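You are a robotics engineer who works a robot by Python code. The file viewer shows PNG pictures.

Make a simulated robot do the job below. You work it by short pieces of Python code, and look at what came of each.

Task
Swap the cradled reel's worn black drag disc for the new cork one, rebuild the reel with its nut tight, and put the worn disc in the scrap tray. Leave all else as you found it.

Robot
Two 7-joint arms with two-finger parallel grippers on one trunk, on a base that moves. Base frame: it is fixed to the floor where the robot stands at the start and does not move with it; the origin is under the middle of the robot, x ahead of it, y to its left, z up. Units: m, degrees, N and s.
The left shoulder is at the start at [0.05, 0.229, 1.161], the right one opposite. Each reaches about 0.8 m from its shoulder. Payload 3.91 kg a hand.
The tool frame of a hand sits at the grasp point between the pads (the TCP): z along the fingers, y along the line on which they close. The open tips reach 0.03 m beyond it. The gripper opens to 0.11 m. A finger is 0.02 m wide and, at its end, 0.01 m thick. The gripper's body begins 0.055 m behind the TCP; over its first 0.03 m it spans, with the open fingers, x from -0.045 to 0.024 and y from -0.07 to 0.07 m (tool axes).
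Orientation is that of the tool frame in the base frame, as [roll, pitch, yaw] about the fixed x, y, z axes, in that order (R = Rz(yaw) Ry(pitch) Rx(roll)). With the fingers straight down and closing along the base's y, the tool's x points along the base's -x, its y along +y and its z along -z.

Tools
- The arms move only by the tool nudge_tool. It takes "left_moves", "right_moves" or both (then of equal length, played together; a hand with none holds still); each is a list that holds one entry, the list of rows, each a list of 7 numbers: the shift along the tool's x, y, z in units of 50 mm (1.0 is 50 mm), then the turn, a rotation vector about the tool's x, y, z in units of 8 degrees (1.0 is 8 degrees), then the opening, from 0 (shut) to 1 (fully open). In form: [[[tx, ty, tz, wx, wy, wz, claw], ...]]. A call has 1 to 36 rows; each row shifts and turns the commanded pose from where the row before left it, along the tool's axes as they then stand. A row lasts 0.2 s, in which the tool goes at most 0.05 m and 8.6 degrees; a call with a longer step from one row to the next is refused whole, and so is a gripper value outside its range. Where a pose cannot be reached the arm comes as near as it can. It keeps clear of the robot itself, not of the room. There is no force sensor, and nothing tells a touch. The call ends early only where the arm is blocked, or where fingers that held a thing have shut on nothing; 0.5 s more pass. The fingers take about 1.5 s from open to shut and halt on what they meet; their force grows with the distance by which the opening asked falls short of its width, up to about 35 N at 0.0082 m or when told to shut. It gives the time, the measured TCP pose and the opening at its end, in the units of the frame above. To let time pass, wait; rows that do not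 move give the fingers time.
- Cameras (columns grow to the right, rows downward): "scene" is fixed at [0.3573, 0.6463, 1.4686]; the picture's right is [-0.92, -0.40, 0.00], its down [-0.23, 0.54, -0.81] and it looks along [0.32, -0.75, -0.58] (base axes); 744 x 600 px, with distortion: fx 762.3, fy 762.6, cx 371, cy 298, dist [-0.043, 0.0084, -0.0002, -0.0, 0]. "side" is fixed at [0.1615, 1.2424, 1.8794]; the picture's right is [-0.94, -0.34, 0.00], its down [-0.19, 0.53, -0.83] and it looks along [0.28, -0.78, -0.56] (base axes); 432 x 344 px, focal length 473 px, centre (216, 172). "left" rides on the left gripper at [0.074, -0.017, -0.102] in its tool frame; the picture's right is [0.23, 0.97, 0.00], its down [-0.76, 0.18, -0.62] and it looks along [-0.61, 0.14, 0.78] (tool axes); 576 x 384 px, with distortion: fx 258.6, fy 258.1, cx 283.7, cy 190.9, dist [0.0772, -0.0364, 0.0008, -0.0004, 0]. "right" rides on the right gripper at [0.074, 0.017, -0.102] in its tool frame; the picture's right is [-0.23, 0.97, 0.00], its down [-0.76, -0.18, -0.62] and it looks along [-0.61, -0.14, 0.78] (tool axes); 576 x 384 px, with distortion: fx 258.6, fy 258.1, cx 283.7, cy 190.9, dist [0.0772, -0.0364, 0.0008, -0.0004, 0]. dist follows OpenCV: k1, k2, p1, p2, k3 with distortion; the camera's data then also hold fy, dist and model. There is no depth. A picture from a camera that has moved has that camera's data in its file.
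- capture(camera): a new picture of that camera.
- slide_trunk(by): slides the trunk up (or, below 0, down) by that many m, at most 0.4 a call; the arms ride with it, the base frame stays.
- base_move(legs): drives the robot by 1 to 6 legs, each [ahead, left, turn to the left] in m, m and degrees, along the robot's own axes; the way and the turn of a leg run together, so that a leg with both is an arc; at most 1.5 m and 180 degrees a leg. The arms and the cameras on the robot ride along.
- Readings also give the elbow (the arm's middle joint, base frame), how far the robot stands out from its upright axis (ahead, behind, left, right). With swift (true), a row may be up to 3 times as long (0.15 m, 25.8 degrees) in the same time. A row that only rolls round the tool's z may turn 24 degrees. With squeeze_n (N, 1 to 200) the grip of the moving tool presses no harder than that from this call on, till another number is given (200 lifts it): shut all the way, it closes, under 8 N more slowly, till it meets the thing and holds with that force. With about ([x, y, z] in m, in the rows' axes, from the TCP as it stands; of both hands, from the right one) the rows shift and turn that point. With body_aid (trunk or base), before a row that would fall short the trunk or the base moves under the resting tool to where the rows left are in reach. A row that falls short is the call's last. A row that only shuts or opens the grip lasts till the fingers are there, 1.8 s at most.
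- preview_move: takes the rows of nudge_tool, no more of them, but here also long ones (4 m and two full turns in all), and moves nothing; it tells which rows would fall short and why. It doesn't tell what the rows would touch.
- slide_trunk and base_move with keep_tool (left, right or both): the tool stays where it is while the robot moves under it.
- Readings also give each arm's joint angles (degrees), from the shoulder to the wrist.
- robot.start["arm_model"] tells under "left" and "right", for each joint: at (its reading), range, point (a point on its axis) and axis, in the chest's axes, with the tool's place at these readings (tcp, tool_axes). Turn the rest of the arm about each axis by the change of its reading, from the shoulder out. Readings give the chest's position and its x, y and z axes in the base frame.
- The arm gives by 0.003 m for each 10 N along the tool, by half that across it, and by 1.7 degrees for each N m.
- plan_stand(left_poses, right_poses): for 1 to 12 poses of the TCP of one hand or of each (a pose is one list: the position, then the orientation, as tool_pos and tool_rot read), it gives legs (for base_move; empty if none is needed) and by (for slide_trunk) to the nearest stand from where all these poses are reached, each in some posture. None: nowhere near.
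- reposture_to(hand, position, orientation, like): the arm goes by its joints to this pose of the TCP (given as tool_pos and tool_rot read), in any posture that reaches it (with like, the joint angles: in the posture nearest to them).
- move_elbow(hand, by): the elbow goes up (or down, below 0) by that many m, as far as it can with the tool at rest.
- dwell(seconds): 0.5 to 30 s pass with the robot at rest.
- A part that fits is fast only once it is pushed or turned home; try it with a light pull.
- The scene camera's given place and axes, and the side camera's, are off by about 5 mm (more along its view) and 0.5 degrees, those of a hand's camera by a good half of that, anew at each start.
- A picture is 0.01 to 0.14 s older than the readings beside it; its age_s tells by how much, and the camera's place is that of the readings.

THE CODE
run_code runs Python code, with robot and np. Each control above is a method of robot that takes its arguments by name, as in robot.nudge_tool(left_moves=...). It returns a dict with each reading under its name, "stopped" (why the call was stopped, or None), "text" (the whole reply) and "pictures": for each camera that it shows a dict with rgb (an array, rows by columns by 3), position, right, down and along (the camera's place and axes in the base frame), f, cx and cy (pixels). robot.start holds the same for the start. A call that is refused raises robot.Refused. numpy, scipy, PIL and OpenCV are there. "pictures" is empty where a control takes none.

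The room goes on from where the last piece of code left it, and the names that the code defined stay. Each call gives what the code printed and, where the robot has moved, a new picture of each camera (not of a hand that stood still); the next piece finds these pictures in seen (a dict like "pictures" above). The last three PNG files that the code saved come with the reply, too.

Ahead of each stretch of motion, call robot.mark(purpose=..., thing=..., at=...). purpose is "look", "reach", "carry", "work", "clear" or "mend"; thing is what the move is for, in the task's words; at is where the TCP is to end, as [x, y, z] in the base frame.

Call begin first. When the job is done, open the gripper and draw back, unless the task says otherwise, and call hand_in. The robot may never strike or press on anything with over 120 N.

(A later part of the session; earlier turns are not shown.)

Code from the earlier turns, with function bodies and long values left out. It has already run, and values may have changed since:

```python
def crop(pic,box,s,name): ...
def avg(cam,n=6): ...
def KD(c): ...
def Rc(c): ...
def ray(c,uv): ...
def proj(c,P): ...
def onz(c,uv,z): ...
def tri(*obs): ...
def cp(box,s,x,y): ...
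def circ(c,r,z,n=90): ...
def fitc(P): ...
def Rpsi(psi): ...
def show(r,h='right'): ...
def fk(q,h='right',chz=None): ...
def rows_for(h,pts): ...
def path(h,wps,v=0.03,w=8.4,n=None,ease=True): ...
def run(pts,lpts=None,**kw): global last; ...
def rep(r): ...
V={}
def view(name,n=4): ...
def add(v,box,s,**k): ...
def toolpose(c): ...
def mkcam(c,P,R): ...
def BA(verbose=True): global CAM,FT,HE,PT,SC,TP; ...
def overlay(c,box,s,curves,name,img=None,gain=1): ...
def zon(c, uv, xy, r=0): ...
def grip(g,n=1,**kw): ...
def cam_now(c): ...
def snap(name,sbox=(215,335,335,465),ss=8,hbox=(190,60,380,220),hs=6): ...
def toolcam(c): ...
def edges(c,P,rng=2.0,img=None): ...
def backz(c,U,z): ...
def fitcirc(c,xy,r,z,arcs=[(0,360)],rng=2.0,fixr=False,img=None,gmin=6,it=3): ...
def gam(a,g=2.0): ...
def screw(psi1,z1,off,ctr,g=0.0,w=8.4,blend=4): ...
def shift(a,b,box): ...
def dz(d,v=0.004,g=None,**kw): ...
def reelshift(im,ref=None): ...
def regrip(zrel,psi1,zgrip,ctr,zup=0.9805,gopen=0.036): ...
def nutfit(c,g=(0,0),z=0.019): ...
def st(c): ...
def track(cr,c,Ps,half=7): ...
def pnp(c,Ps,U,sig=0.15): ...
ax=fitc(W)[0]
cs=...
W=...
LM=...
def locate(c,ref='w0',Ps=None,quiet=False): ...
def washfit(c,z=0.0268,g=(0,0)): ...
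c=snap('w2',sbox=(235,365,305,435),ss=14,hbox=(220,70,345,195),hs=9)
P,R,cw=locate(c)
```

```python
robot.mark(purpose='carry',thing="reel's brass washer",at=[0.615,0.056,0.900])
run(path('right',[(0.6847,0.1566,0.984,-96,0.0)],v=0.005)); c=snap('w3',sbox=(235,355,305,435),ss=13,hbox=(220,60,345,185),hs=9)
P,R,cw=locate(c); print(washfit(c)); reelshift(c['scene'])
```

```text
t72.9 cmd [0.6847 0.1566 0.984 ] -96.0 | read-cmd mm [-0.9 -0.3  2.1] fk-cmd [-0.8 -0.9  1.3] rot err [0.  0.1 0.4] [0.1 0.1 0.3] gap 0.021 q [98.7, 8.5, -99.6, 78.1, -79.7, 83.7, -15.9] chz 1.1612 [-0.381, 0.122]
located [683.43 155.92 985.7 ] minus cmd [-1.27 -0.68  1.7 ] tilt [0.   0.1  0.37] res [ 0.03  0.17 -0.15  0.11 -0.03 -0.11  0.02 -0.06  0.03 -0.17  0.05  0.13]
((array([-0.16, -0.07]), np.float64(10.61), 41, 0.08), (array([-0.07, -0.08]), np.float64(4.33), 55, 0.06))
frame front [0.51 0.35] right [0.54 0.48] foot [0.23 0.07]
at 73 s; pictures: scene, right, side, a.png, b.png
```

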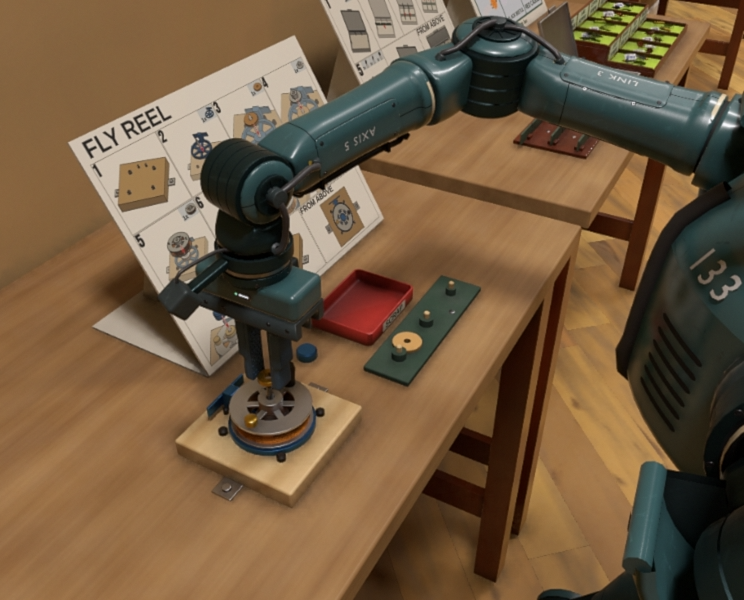

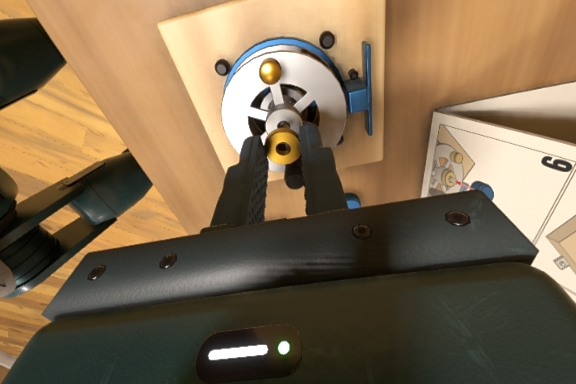

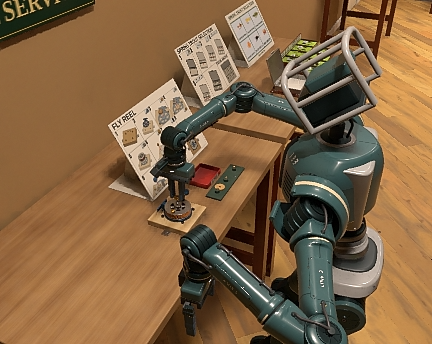

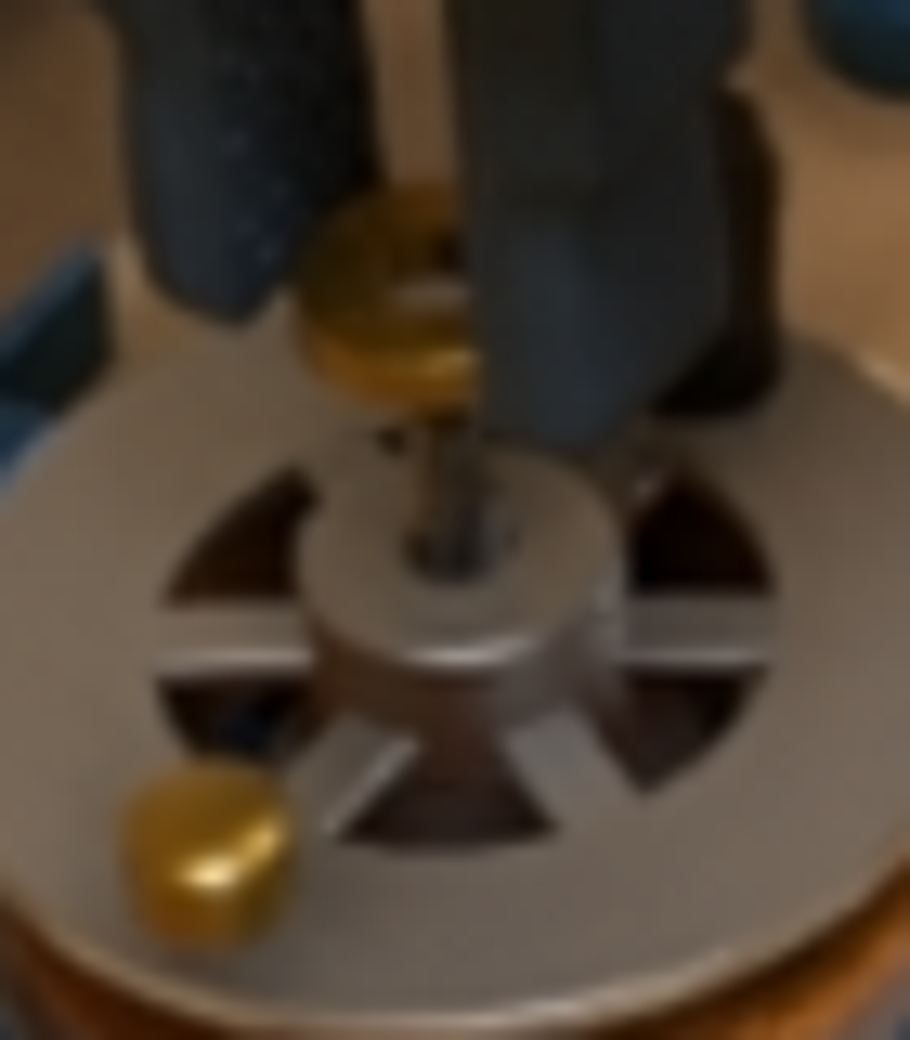

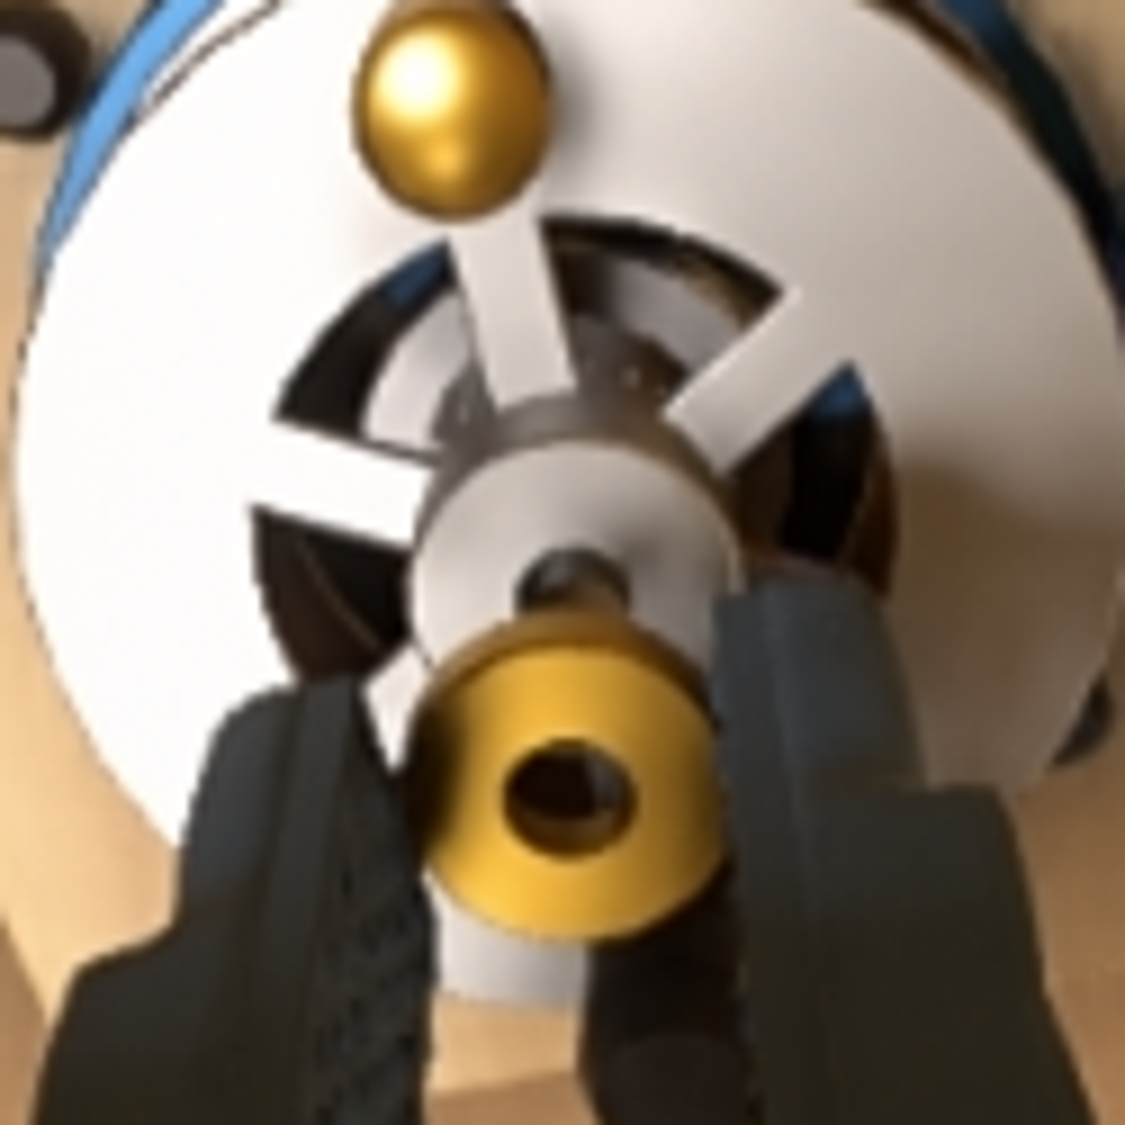

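```python
def down(pts,z,v=0.004,g=None):
    p,s,g0=pts[-1]; n=int(np.ceil(abs(z-p[2])/v-1e-6)); g=g0 if g is None else g
    return pts+[(np.r_[p[:2],p[2]+(z-p[2])*i/n],s,g0+(g-g0)*i/n) for i in range(1,n+1)]
pts=down(path('right',[(0.662,0.132,0.988,-96,0),(0.621,0.066,0.955,-96,0),(0.615,0.056,0.911,-96,0)],v=0.02),0.8995)
run(pts); c=snap('w4',sbox=(330,345,410,425),ss=12,hbox=(220,60,345,185),hs=9); print(washfit(c),toolpose(c)[0])
```

```text
t75.6 cmd [0.615  0.056  0.8995] -96.0 | read-cmd mm [-1.6 -1.4  0.3] fk-cmd [-0.9 -1.5  2. ] rot err [0.  0.1 0.4] [0.  0.1 0.3] gap 0.021 q [94.1, 28.9, -107.7, 106.2, -90.8, 73.9, -7.4] chz 1.1602 [-0.381, 0.122]
((array([-0.09, -0.14]), np.float64(10.67), 50, 0.06), (array([ 0.  , -0.12]), np.float64(4.23), 55, 0.01)) [0.614  0.0544 0.9004]
at 76 s; pictures: scene, right, side, a.png, b.png
```

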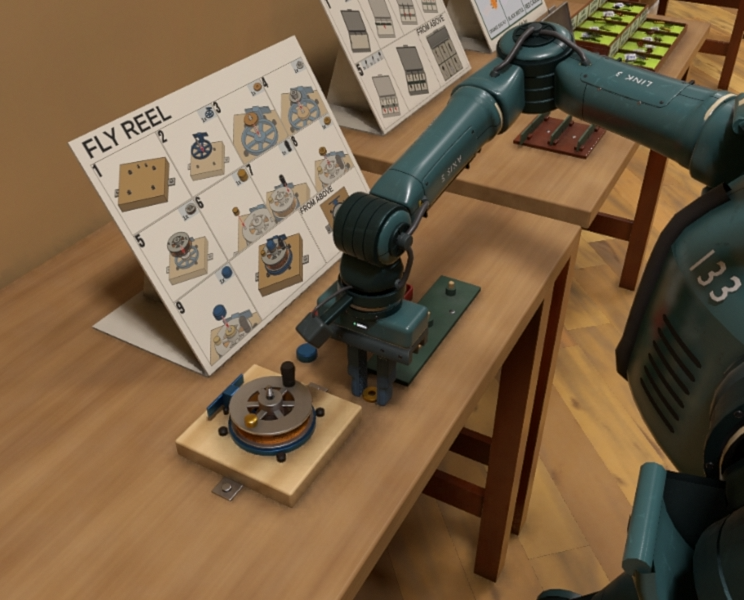

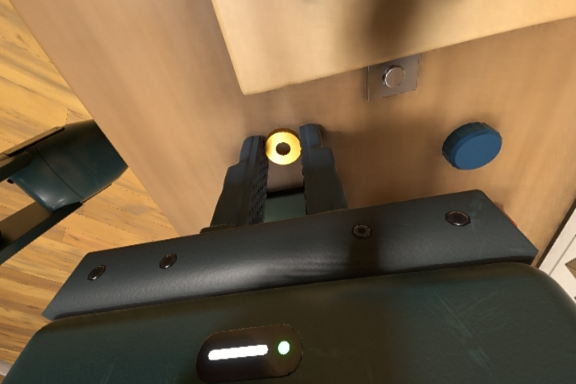

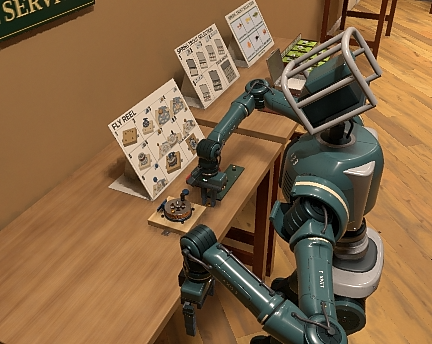

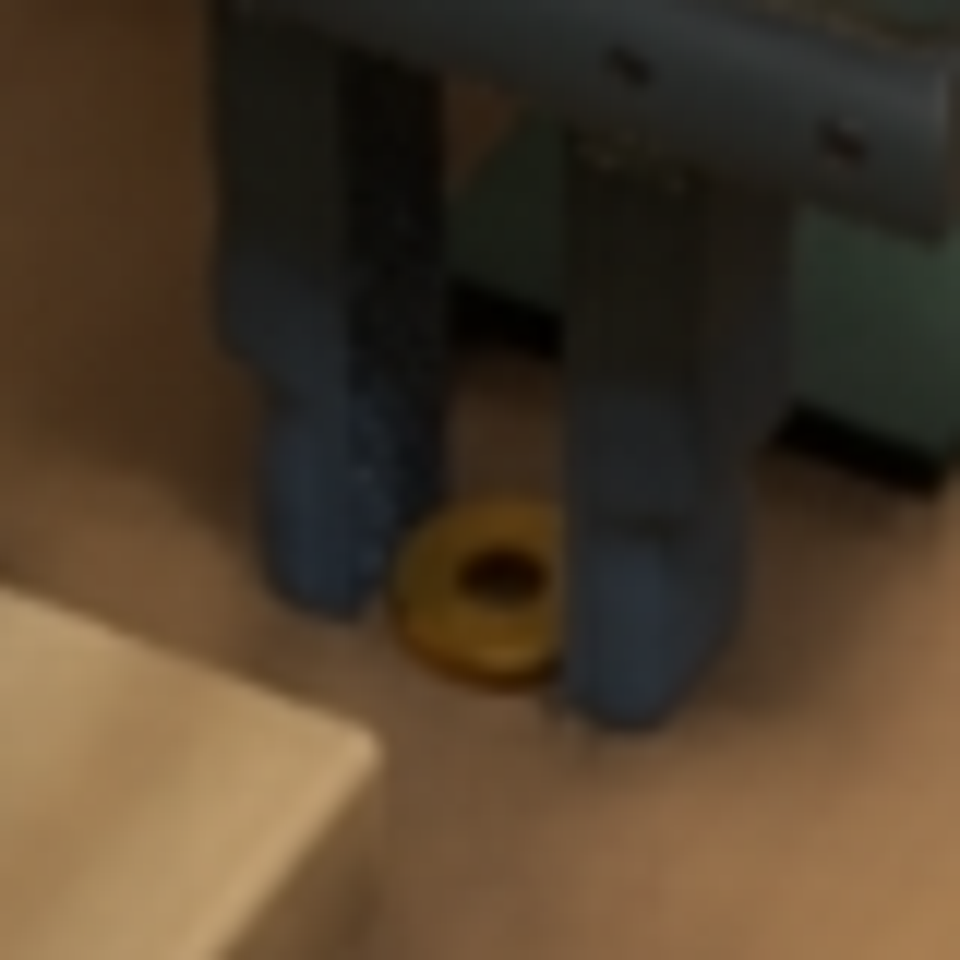

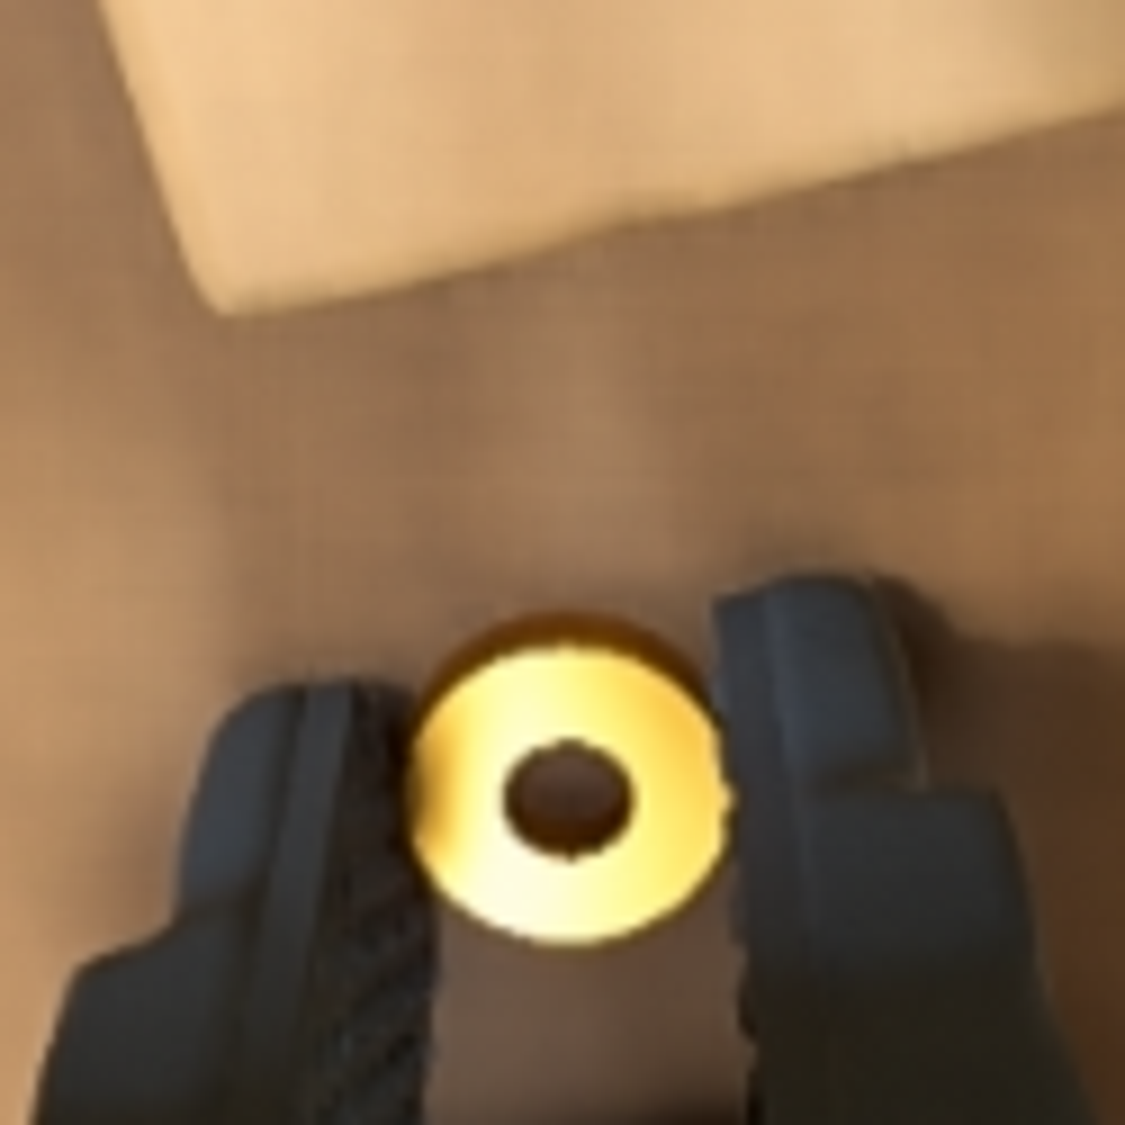

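```python
robot.mark(purpose='clear',thing="reel's brass washer",at=[0.615,0.056,0.8995])
grip(0.034); c=view('w5'); print(washfit(c))
robot.mark(purpose='reach',thing="reel's spool",at=[0.6847,0.1566,0.9512])
pts=down(path('right',[(0.615,0.056,0.92,-96,0.034),(0.621,0.068,0.957,-96,0.035),(0.662,0.135,0.987,-96,0.036),(0.6847,0.1566,0.977,-96,0.036)],v=0.022),0.9512,v=0.007)
run(pts); c=snap('s0',hbox=(200,50,370,205),hs=7); P,R,cw=locate(c)
def hubfit(c,z=0.022,g=(0,0)):
    tc=toolcam(c); return fitcirc(tc,g,0.012,z,arcs=[(-65,65),(140,215)],rng=2.5),fitcirc(tc,g,0.025,z+0.0098,arcs=[(-55,-10),(10,55),(130,170)],rng=2.5,fixr=True),fitcirc(tc,g,0.0425,z+0.0098,arcs=[(-105,-20),(20,100)],rng=2.5)
print(hubfit(c))
```

```text
t76.2 cmd [0.615  0.056  0.8995] -96.0 | read-cmd mm [-1.6 -1.3  0.3] fk-cmd [-0.9 -1.5  2. ] rot err [0.  0.1 0.4] [0.  0.1 0.2] gap 0.034 q [94.1, 28.9, -107.7, 106.2, -90.8, 73.9, -7.3] chz 1.1602 [-0.381, 0.122]
((array([-0.13, -0.2 ]), np.float64(10.7), 50, 0.06), (array([-0.06, -0.12]), np.float64(4.22), 55, 0.05))
t79.1 cmd [0.6847 0.1566 0.9512] -96.0 | read-cmd mm [-1.  -0.8  1.5] fk-cmd [-0.7 -1.2  2.4] rot err [0.  0.1 0.4] [-0.   0.2  0.2] gap 0.034 q [96.2, 8.1, -102.0, 77.9, -81.4, 80.6, -15.7] chz 1.1591 [-0.381, 0.122]
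located [683.94 155.64 952.59] minus cmd [-0.76 -0.96  1.39] tilt [0.01 0.15 0.31] res [ 0.09  0.1  -0.05 -0.02 -0.04 -0.17 -0.21 -0.03  0.22  0.15 -0.01 -0.03]
((array([ 0.53, -0.17]), np.float64(12.12), 50, 0.05), (array([-0.18, -0.43]), 25.0, 29, 0.1), (array([-0.26, -0.08]), np.float64(42.76), 38, 0.08))
at 79 s; pictures: scene, right, side, a.png, b.png
```

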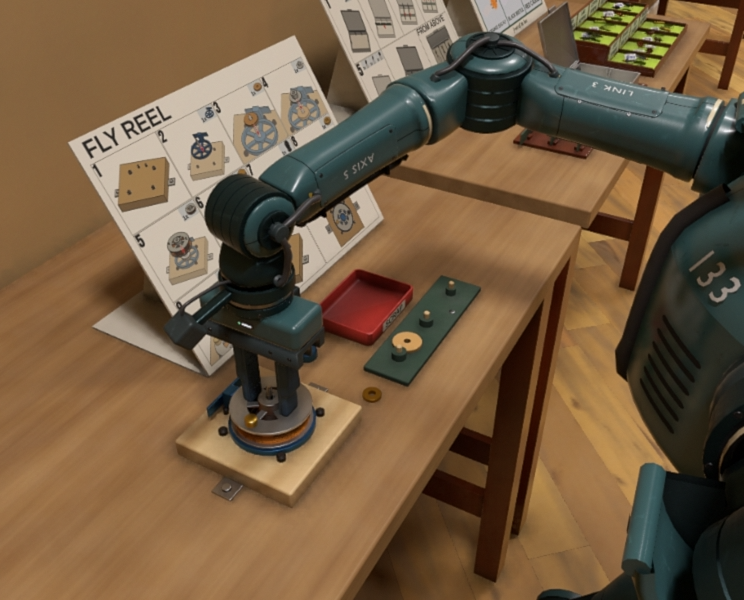

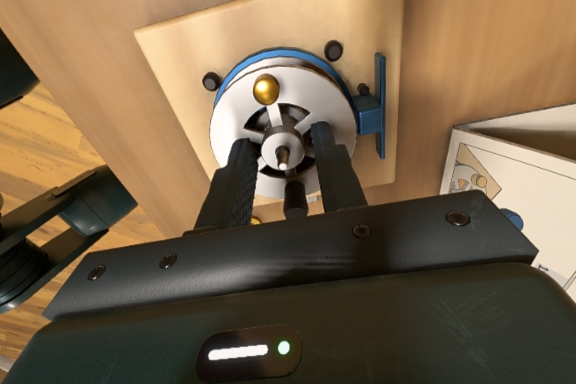

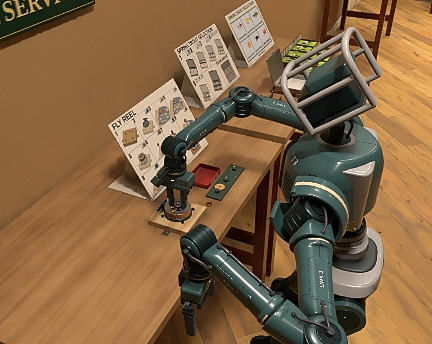

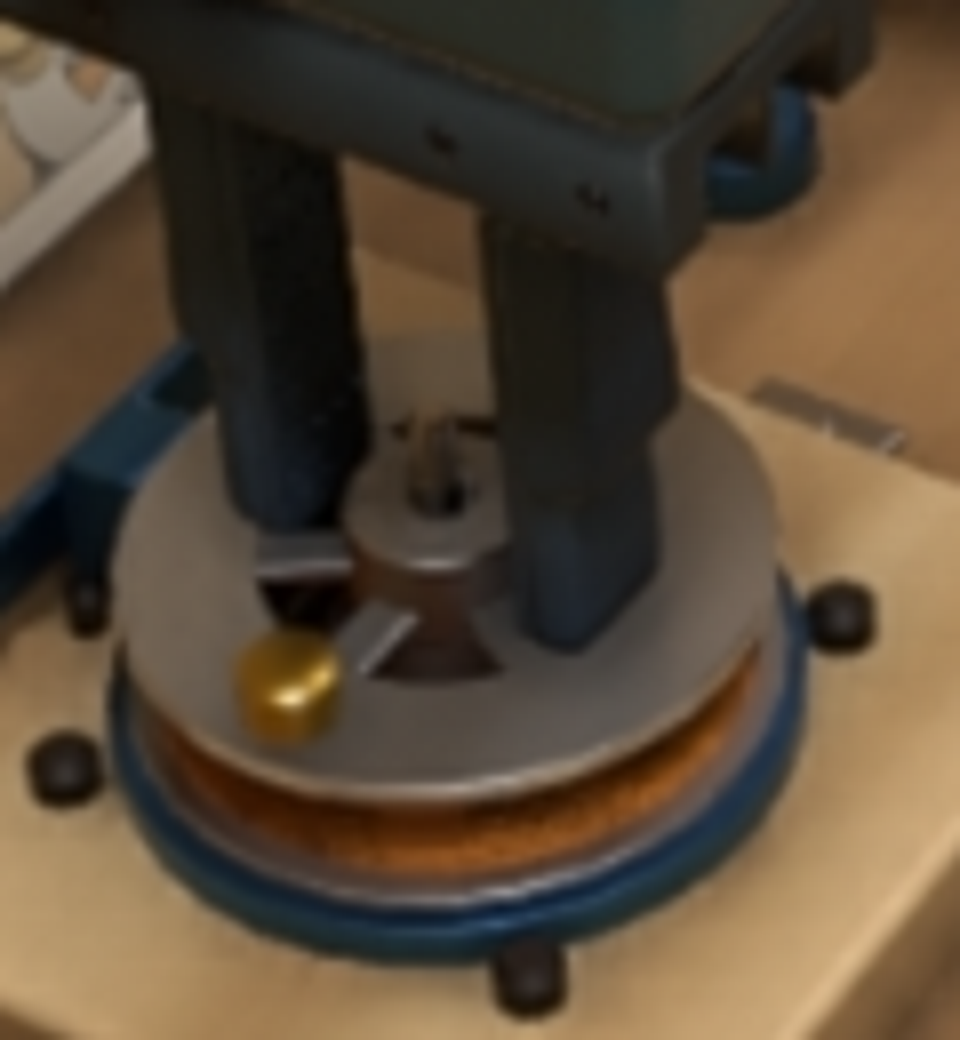

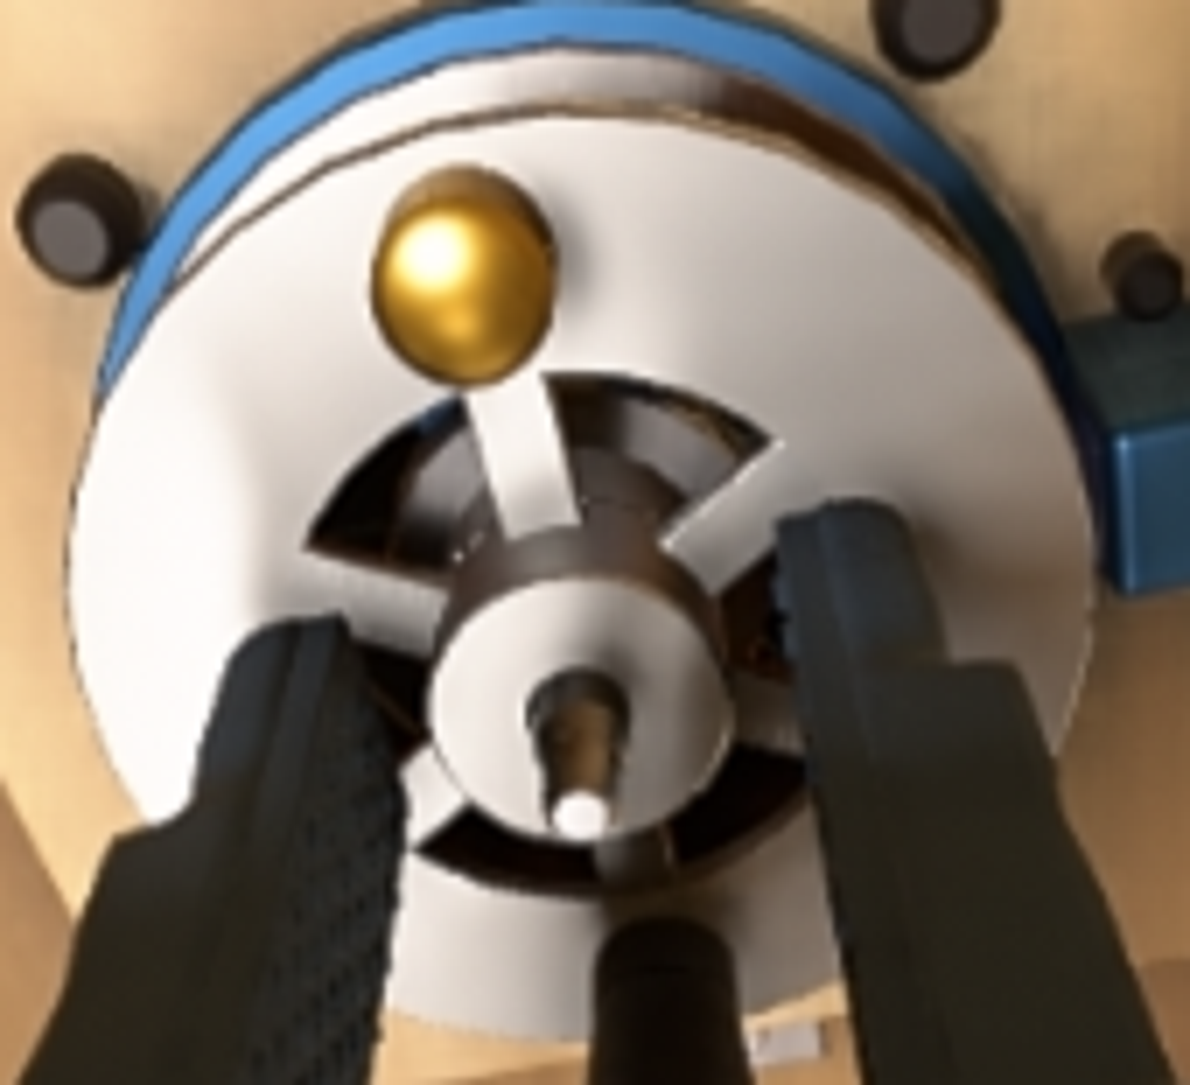

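```python
grip(0.0,2,squeeze_n=30); c=view('s1'); locate(c); print(hubfit(c))
robot.mark(purpose='carry',thing="reel's spool",at=[0.615,0.295,0.923])
dz(0.005,v=0.003); c=snap('s2',hbox=(200,50,370,205),hs=7); locate(c); print(hubfit(c))
print('foot',shift(V['w3']['scene'],c['scene'],(202,395,220,420)),'front',shift(V['w3']['scene'],c['scene'],(250,452,275,460)))
```

```text
t80.1 cmd [0.6847 0.1566 0.9512] -96.0 | read-cmd mm [-1.1 -0.7  1.6] fk-cmd [-0.8 -0.8  2.4] rot err [0.  0.1 0.4] [0.  0.1 0.3] gap 0.024 q [96.2, 8.1, -102.0, 78.0, -81.5, 80.5, -15.7] chz 1.1591 [-0.381, 0.122]
located [683.83 155.7  952.65] minus cmd [-0.87 -0.9   1.45] tilt [0.02 0.11 0.33] res [ 0.08  0.09 -0.06  0.   -0.03 -0.16 -0.2  -0.04  0.26  0.14 -0.04 -0.02]
((array([0.49, 0.22]), np.float64(12.08), 48, 0.08), (array([-0.23, -0.08]), 25.0, 23, 0.05), (array([-0.3 ,  0.14]), np.float64(42.74), 39, 0.1))
t80.9 cmd [0.6847 0.1566 0.9562] -96.0 | read-cmd mm [-0.7 -0.4  0.6] fk-cmd [-0.8 -0.5  2.7] rot err [0.  0.1 0.4] [-0.   0.1  0.3] gap 0.024 q [96.7, 8.1, -101.7, 78.0, -81.1, 81.0, -15.7] chz 1.1591 [-0.381, 0.122]
located [683.81 155.81 957.78] minus cmd [-0.89 -0.79  1.58] tilt [0.   0.11 0.37] res [ 0.03  0.2  -0.09  0.03 -0.02 -0.13 -0.18 -0.1   0.22  0.07  0.02 -0.02]
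((array([0.48, 0.14]), np.float64(12.08), 50, 0.07), (array([-0.23, -0.08]), 25.0, 23, 0.06), (array([-0.34,  0.16]), np.float64(42.78), 37, 0.09))
foot [-0.04  0.06] front [0.03 0.  ]
at 81 s; pictures: scene, right, side, a.png, b.png
```

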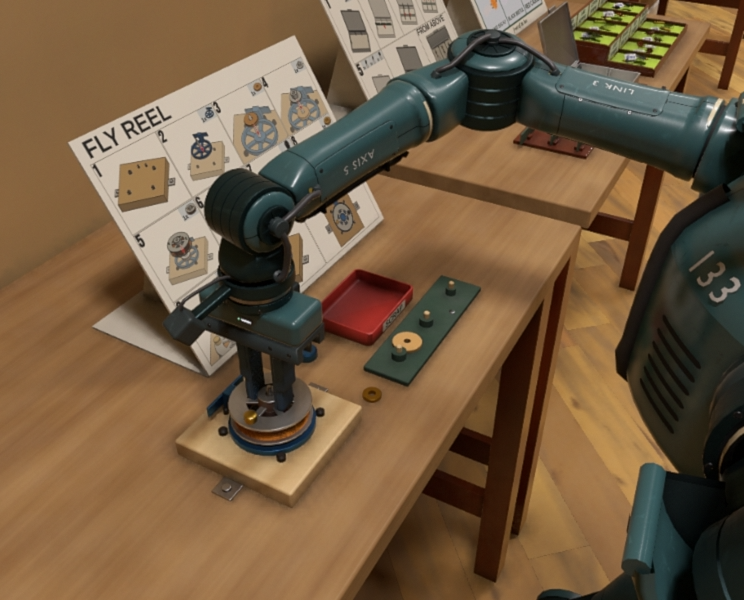

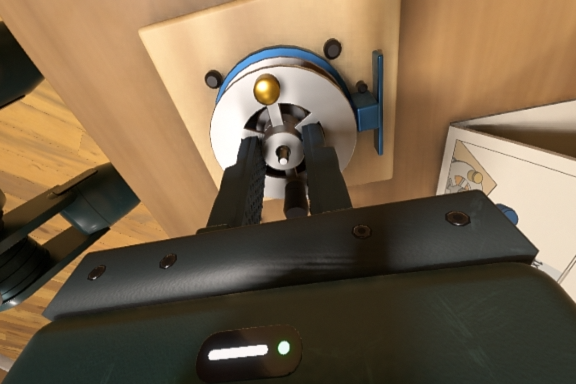

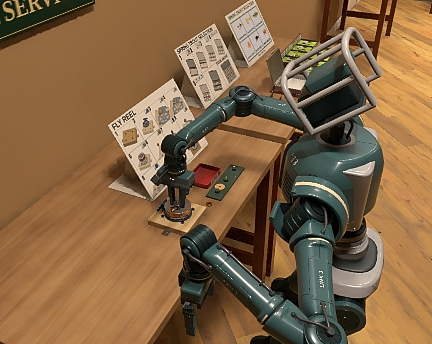

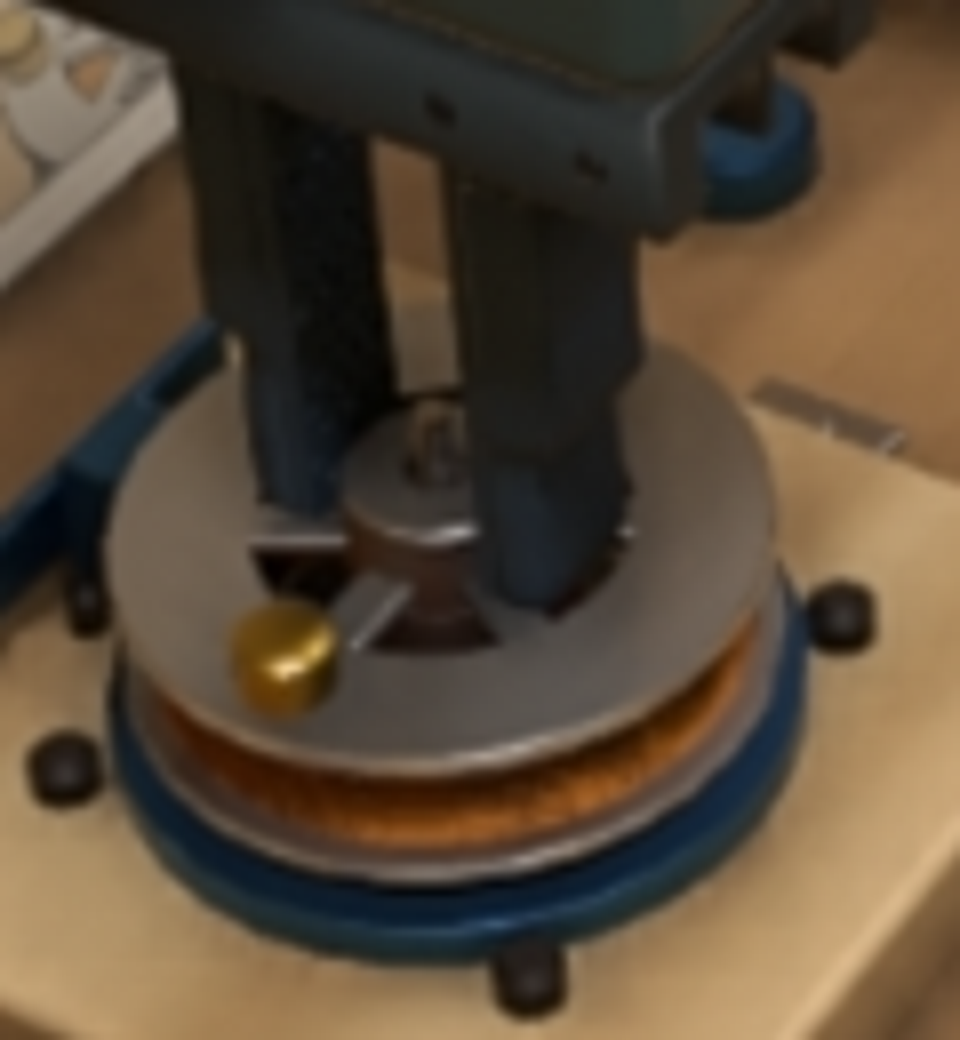

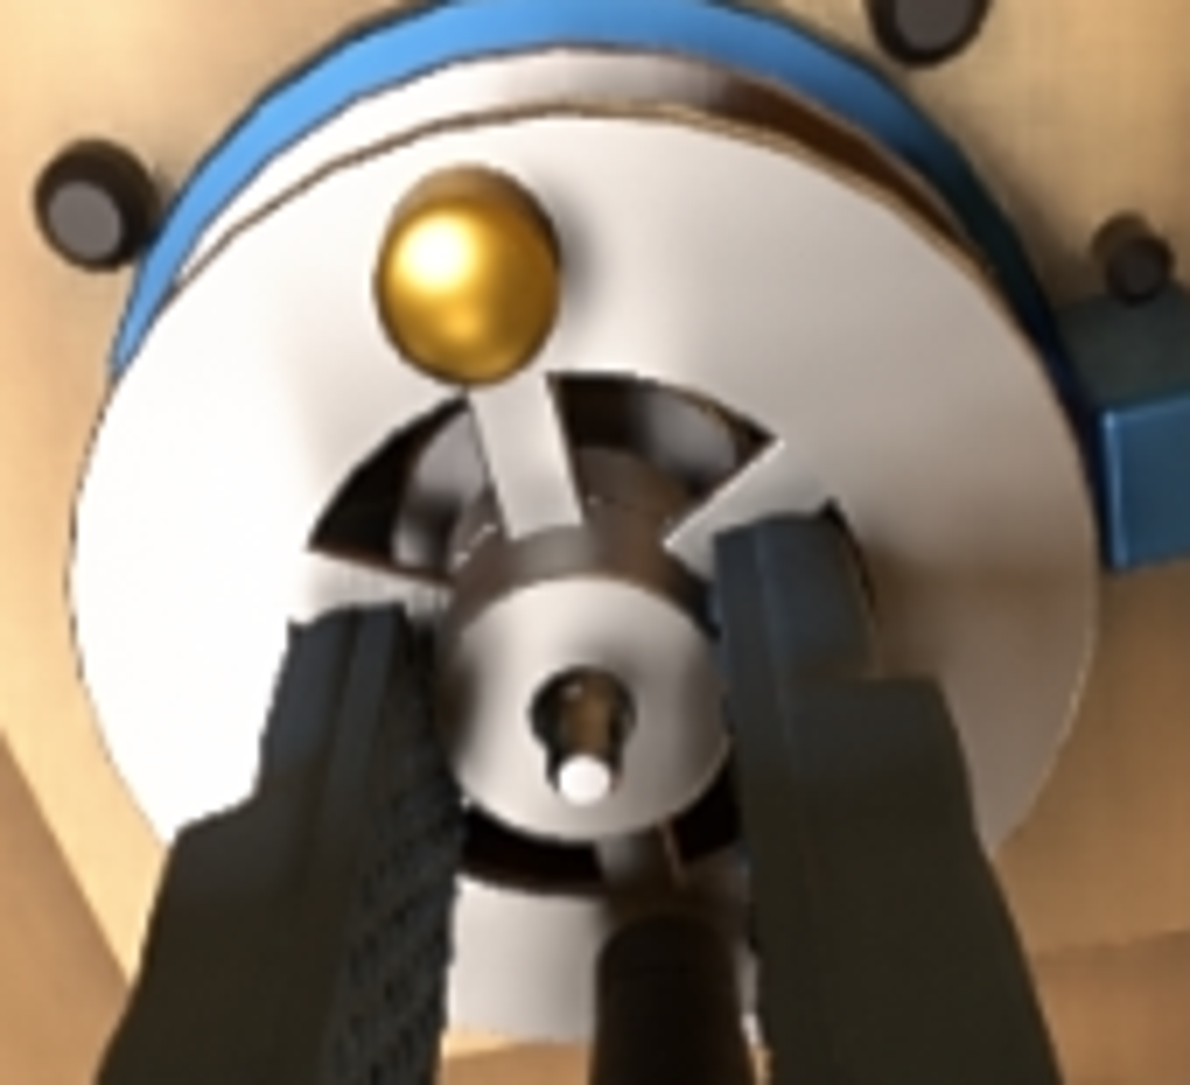

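```python
dz(0.054,v=0.007); c=snap('s3',sbox=(205,325,345,465),ss=7,hbox=(200,40,370,205),hs=7); locate(c); print(hubfit(c))
print('foot',shift(V['w3']['scene'],c['scene'],(202,395,220,420)),'front',shift(V['w3']['scene'],c['scene'],(250,452,275,460)))
AX=np.array([0.6837,0.1559])
print('lower flange underside',zon(SC,cp((215,335),8,440,886),AX,0.0425)[2]-0.0051,'top flange',zon(SC,cp((215,335),8,430,760),AX,0.0425)[2]-0.0051)
```

```text
t83.1 cmd [0.6847 0.1566 1.0102] -96.0 | read-cmd mm [-0.5 -0.9  2.6] fk-cmd [ 0.1 -1.4  3.8] rot err [0.  0.1 0.4] [0.1 0.  0.3] gap 0.024 q [101.4, 8.5, -98.2, 77.4, -77.5, 86.2, -16.5] chz 1.1591 [-0.381, 0.122]
located [ 684.26  155.61 1012.63] minus cmd [-0.44 -0.99  2.43] tilt [0.04 0.12 0.36] res [-0.03  0.15  0.13  0.01 -0.04 -0.08  0.03 -0.02 -0.   -0.26 -0.12  0.22]
((array([0.44, 0.23]), np.float64(12.07), 48, 0.07), (array([-0.19, -0.15]), 25.0, 23, 0.06), (array([-0.33,  0.01]), np.float64(42.71), 40, 0.08))
foot [0.09 0.19] front [-0.39 -0.05]
lower flange underside 0.898186888925279 top flange 0.9204431384427509
at 83 s; pictures: scene, right, side, a.png, b.png
```

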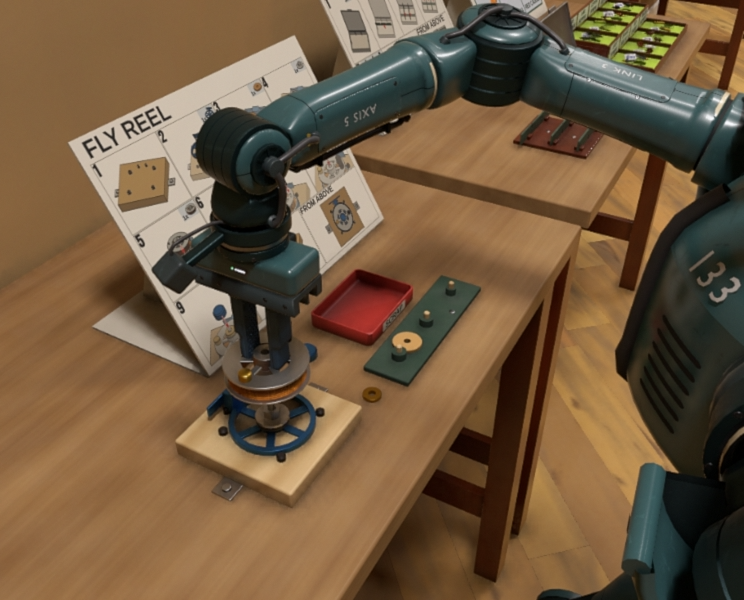

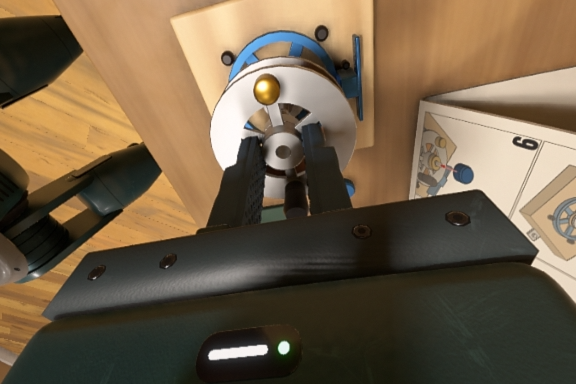

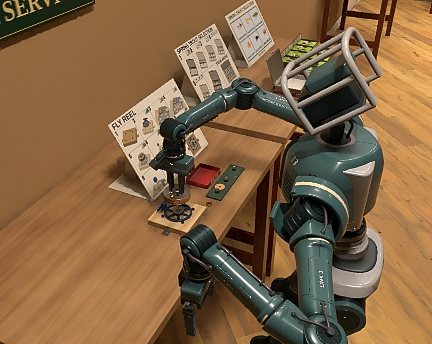

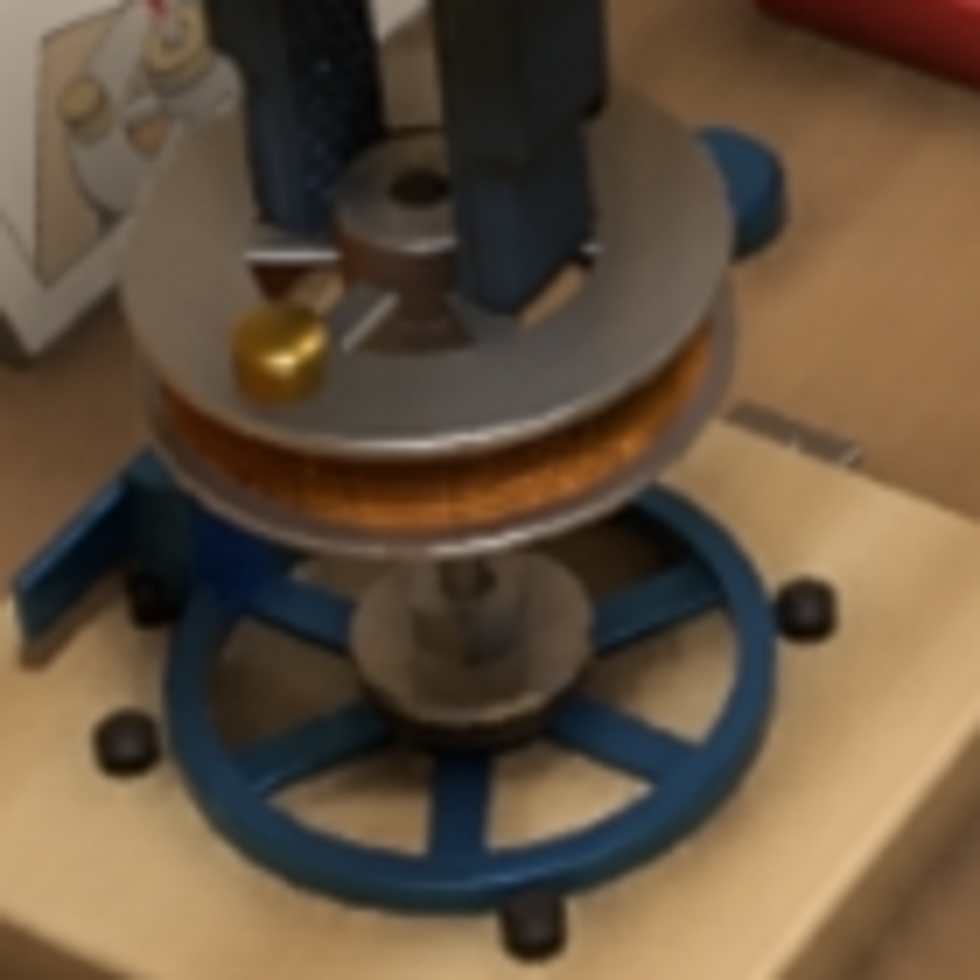

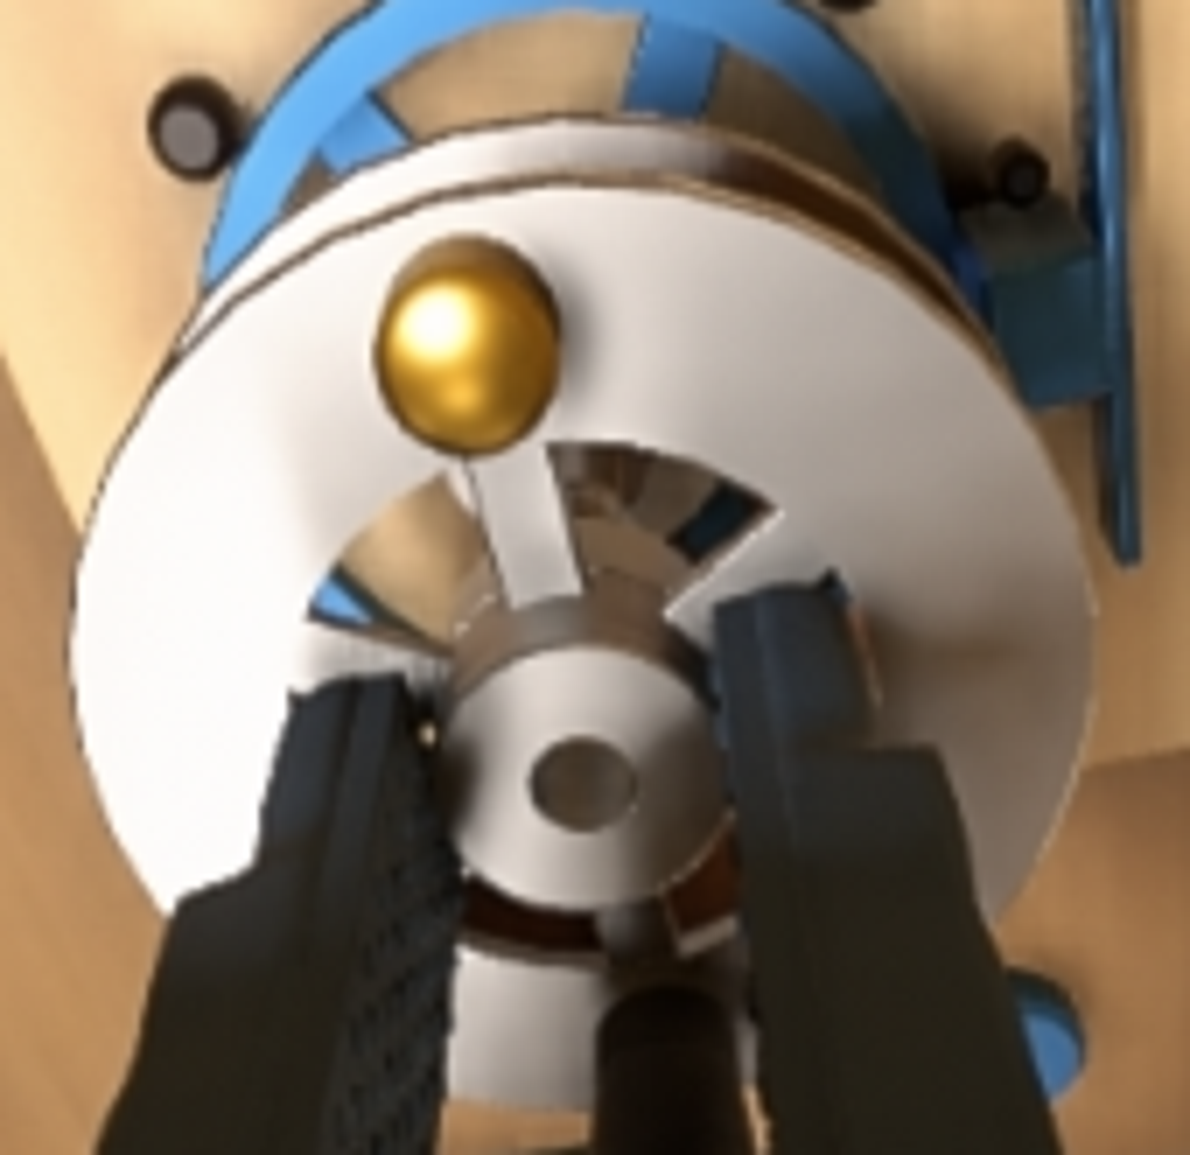

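```python
pts=down(path('right',[(0.667,0.19,1.012,-96,0),(0.62,0.28,0.985,-96,0),(0.612,0.295,0.936,-96,0)],v=0.02),0.9222)
print(robot.preview_move(right_moves=[rows_for('right',pts)])['text'])
robot.mark(purpose='carry',thing="reel's spool",at=[0.612,0.295,0.9222])
run(pts); c=snap('s4',sbox=(190,440,350,600),ss=6,hbox=(200,40,370,205),hs=7); print(hubfit(c),toolpose(c)[0])
```

```text
every row is in reach
t86.2 cmd [0.612  0.295  0.9222] -96.0 | read-cmd mm [-1.4 -0.4  1.3] fk-cmd [-1.4 -0.7  1.9] rot err [0.  0.1 0.4] [-0.   0.1  0.4] gap 0.024 q [93.3, -14.4, -103.5, 67.6, -81.3, 78.1, -3.6] chz 1.1623 [-0.381, 0.122]
((array([0.48, 0.09]), np.float64(12.08), 50, 0.05), (array([-0.22, -0.1 ]), 25.0, 23, 0.05), (array([-0.31,  0.08]), np.float64(42.77), 40, 0.09)) [0.6108 0.2946 0.9246]
at 86 s; pictures: scene, right, side, a.png, b.png
```

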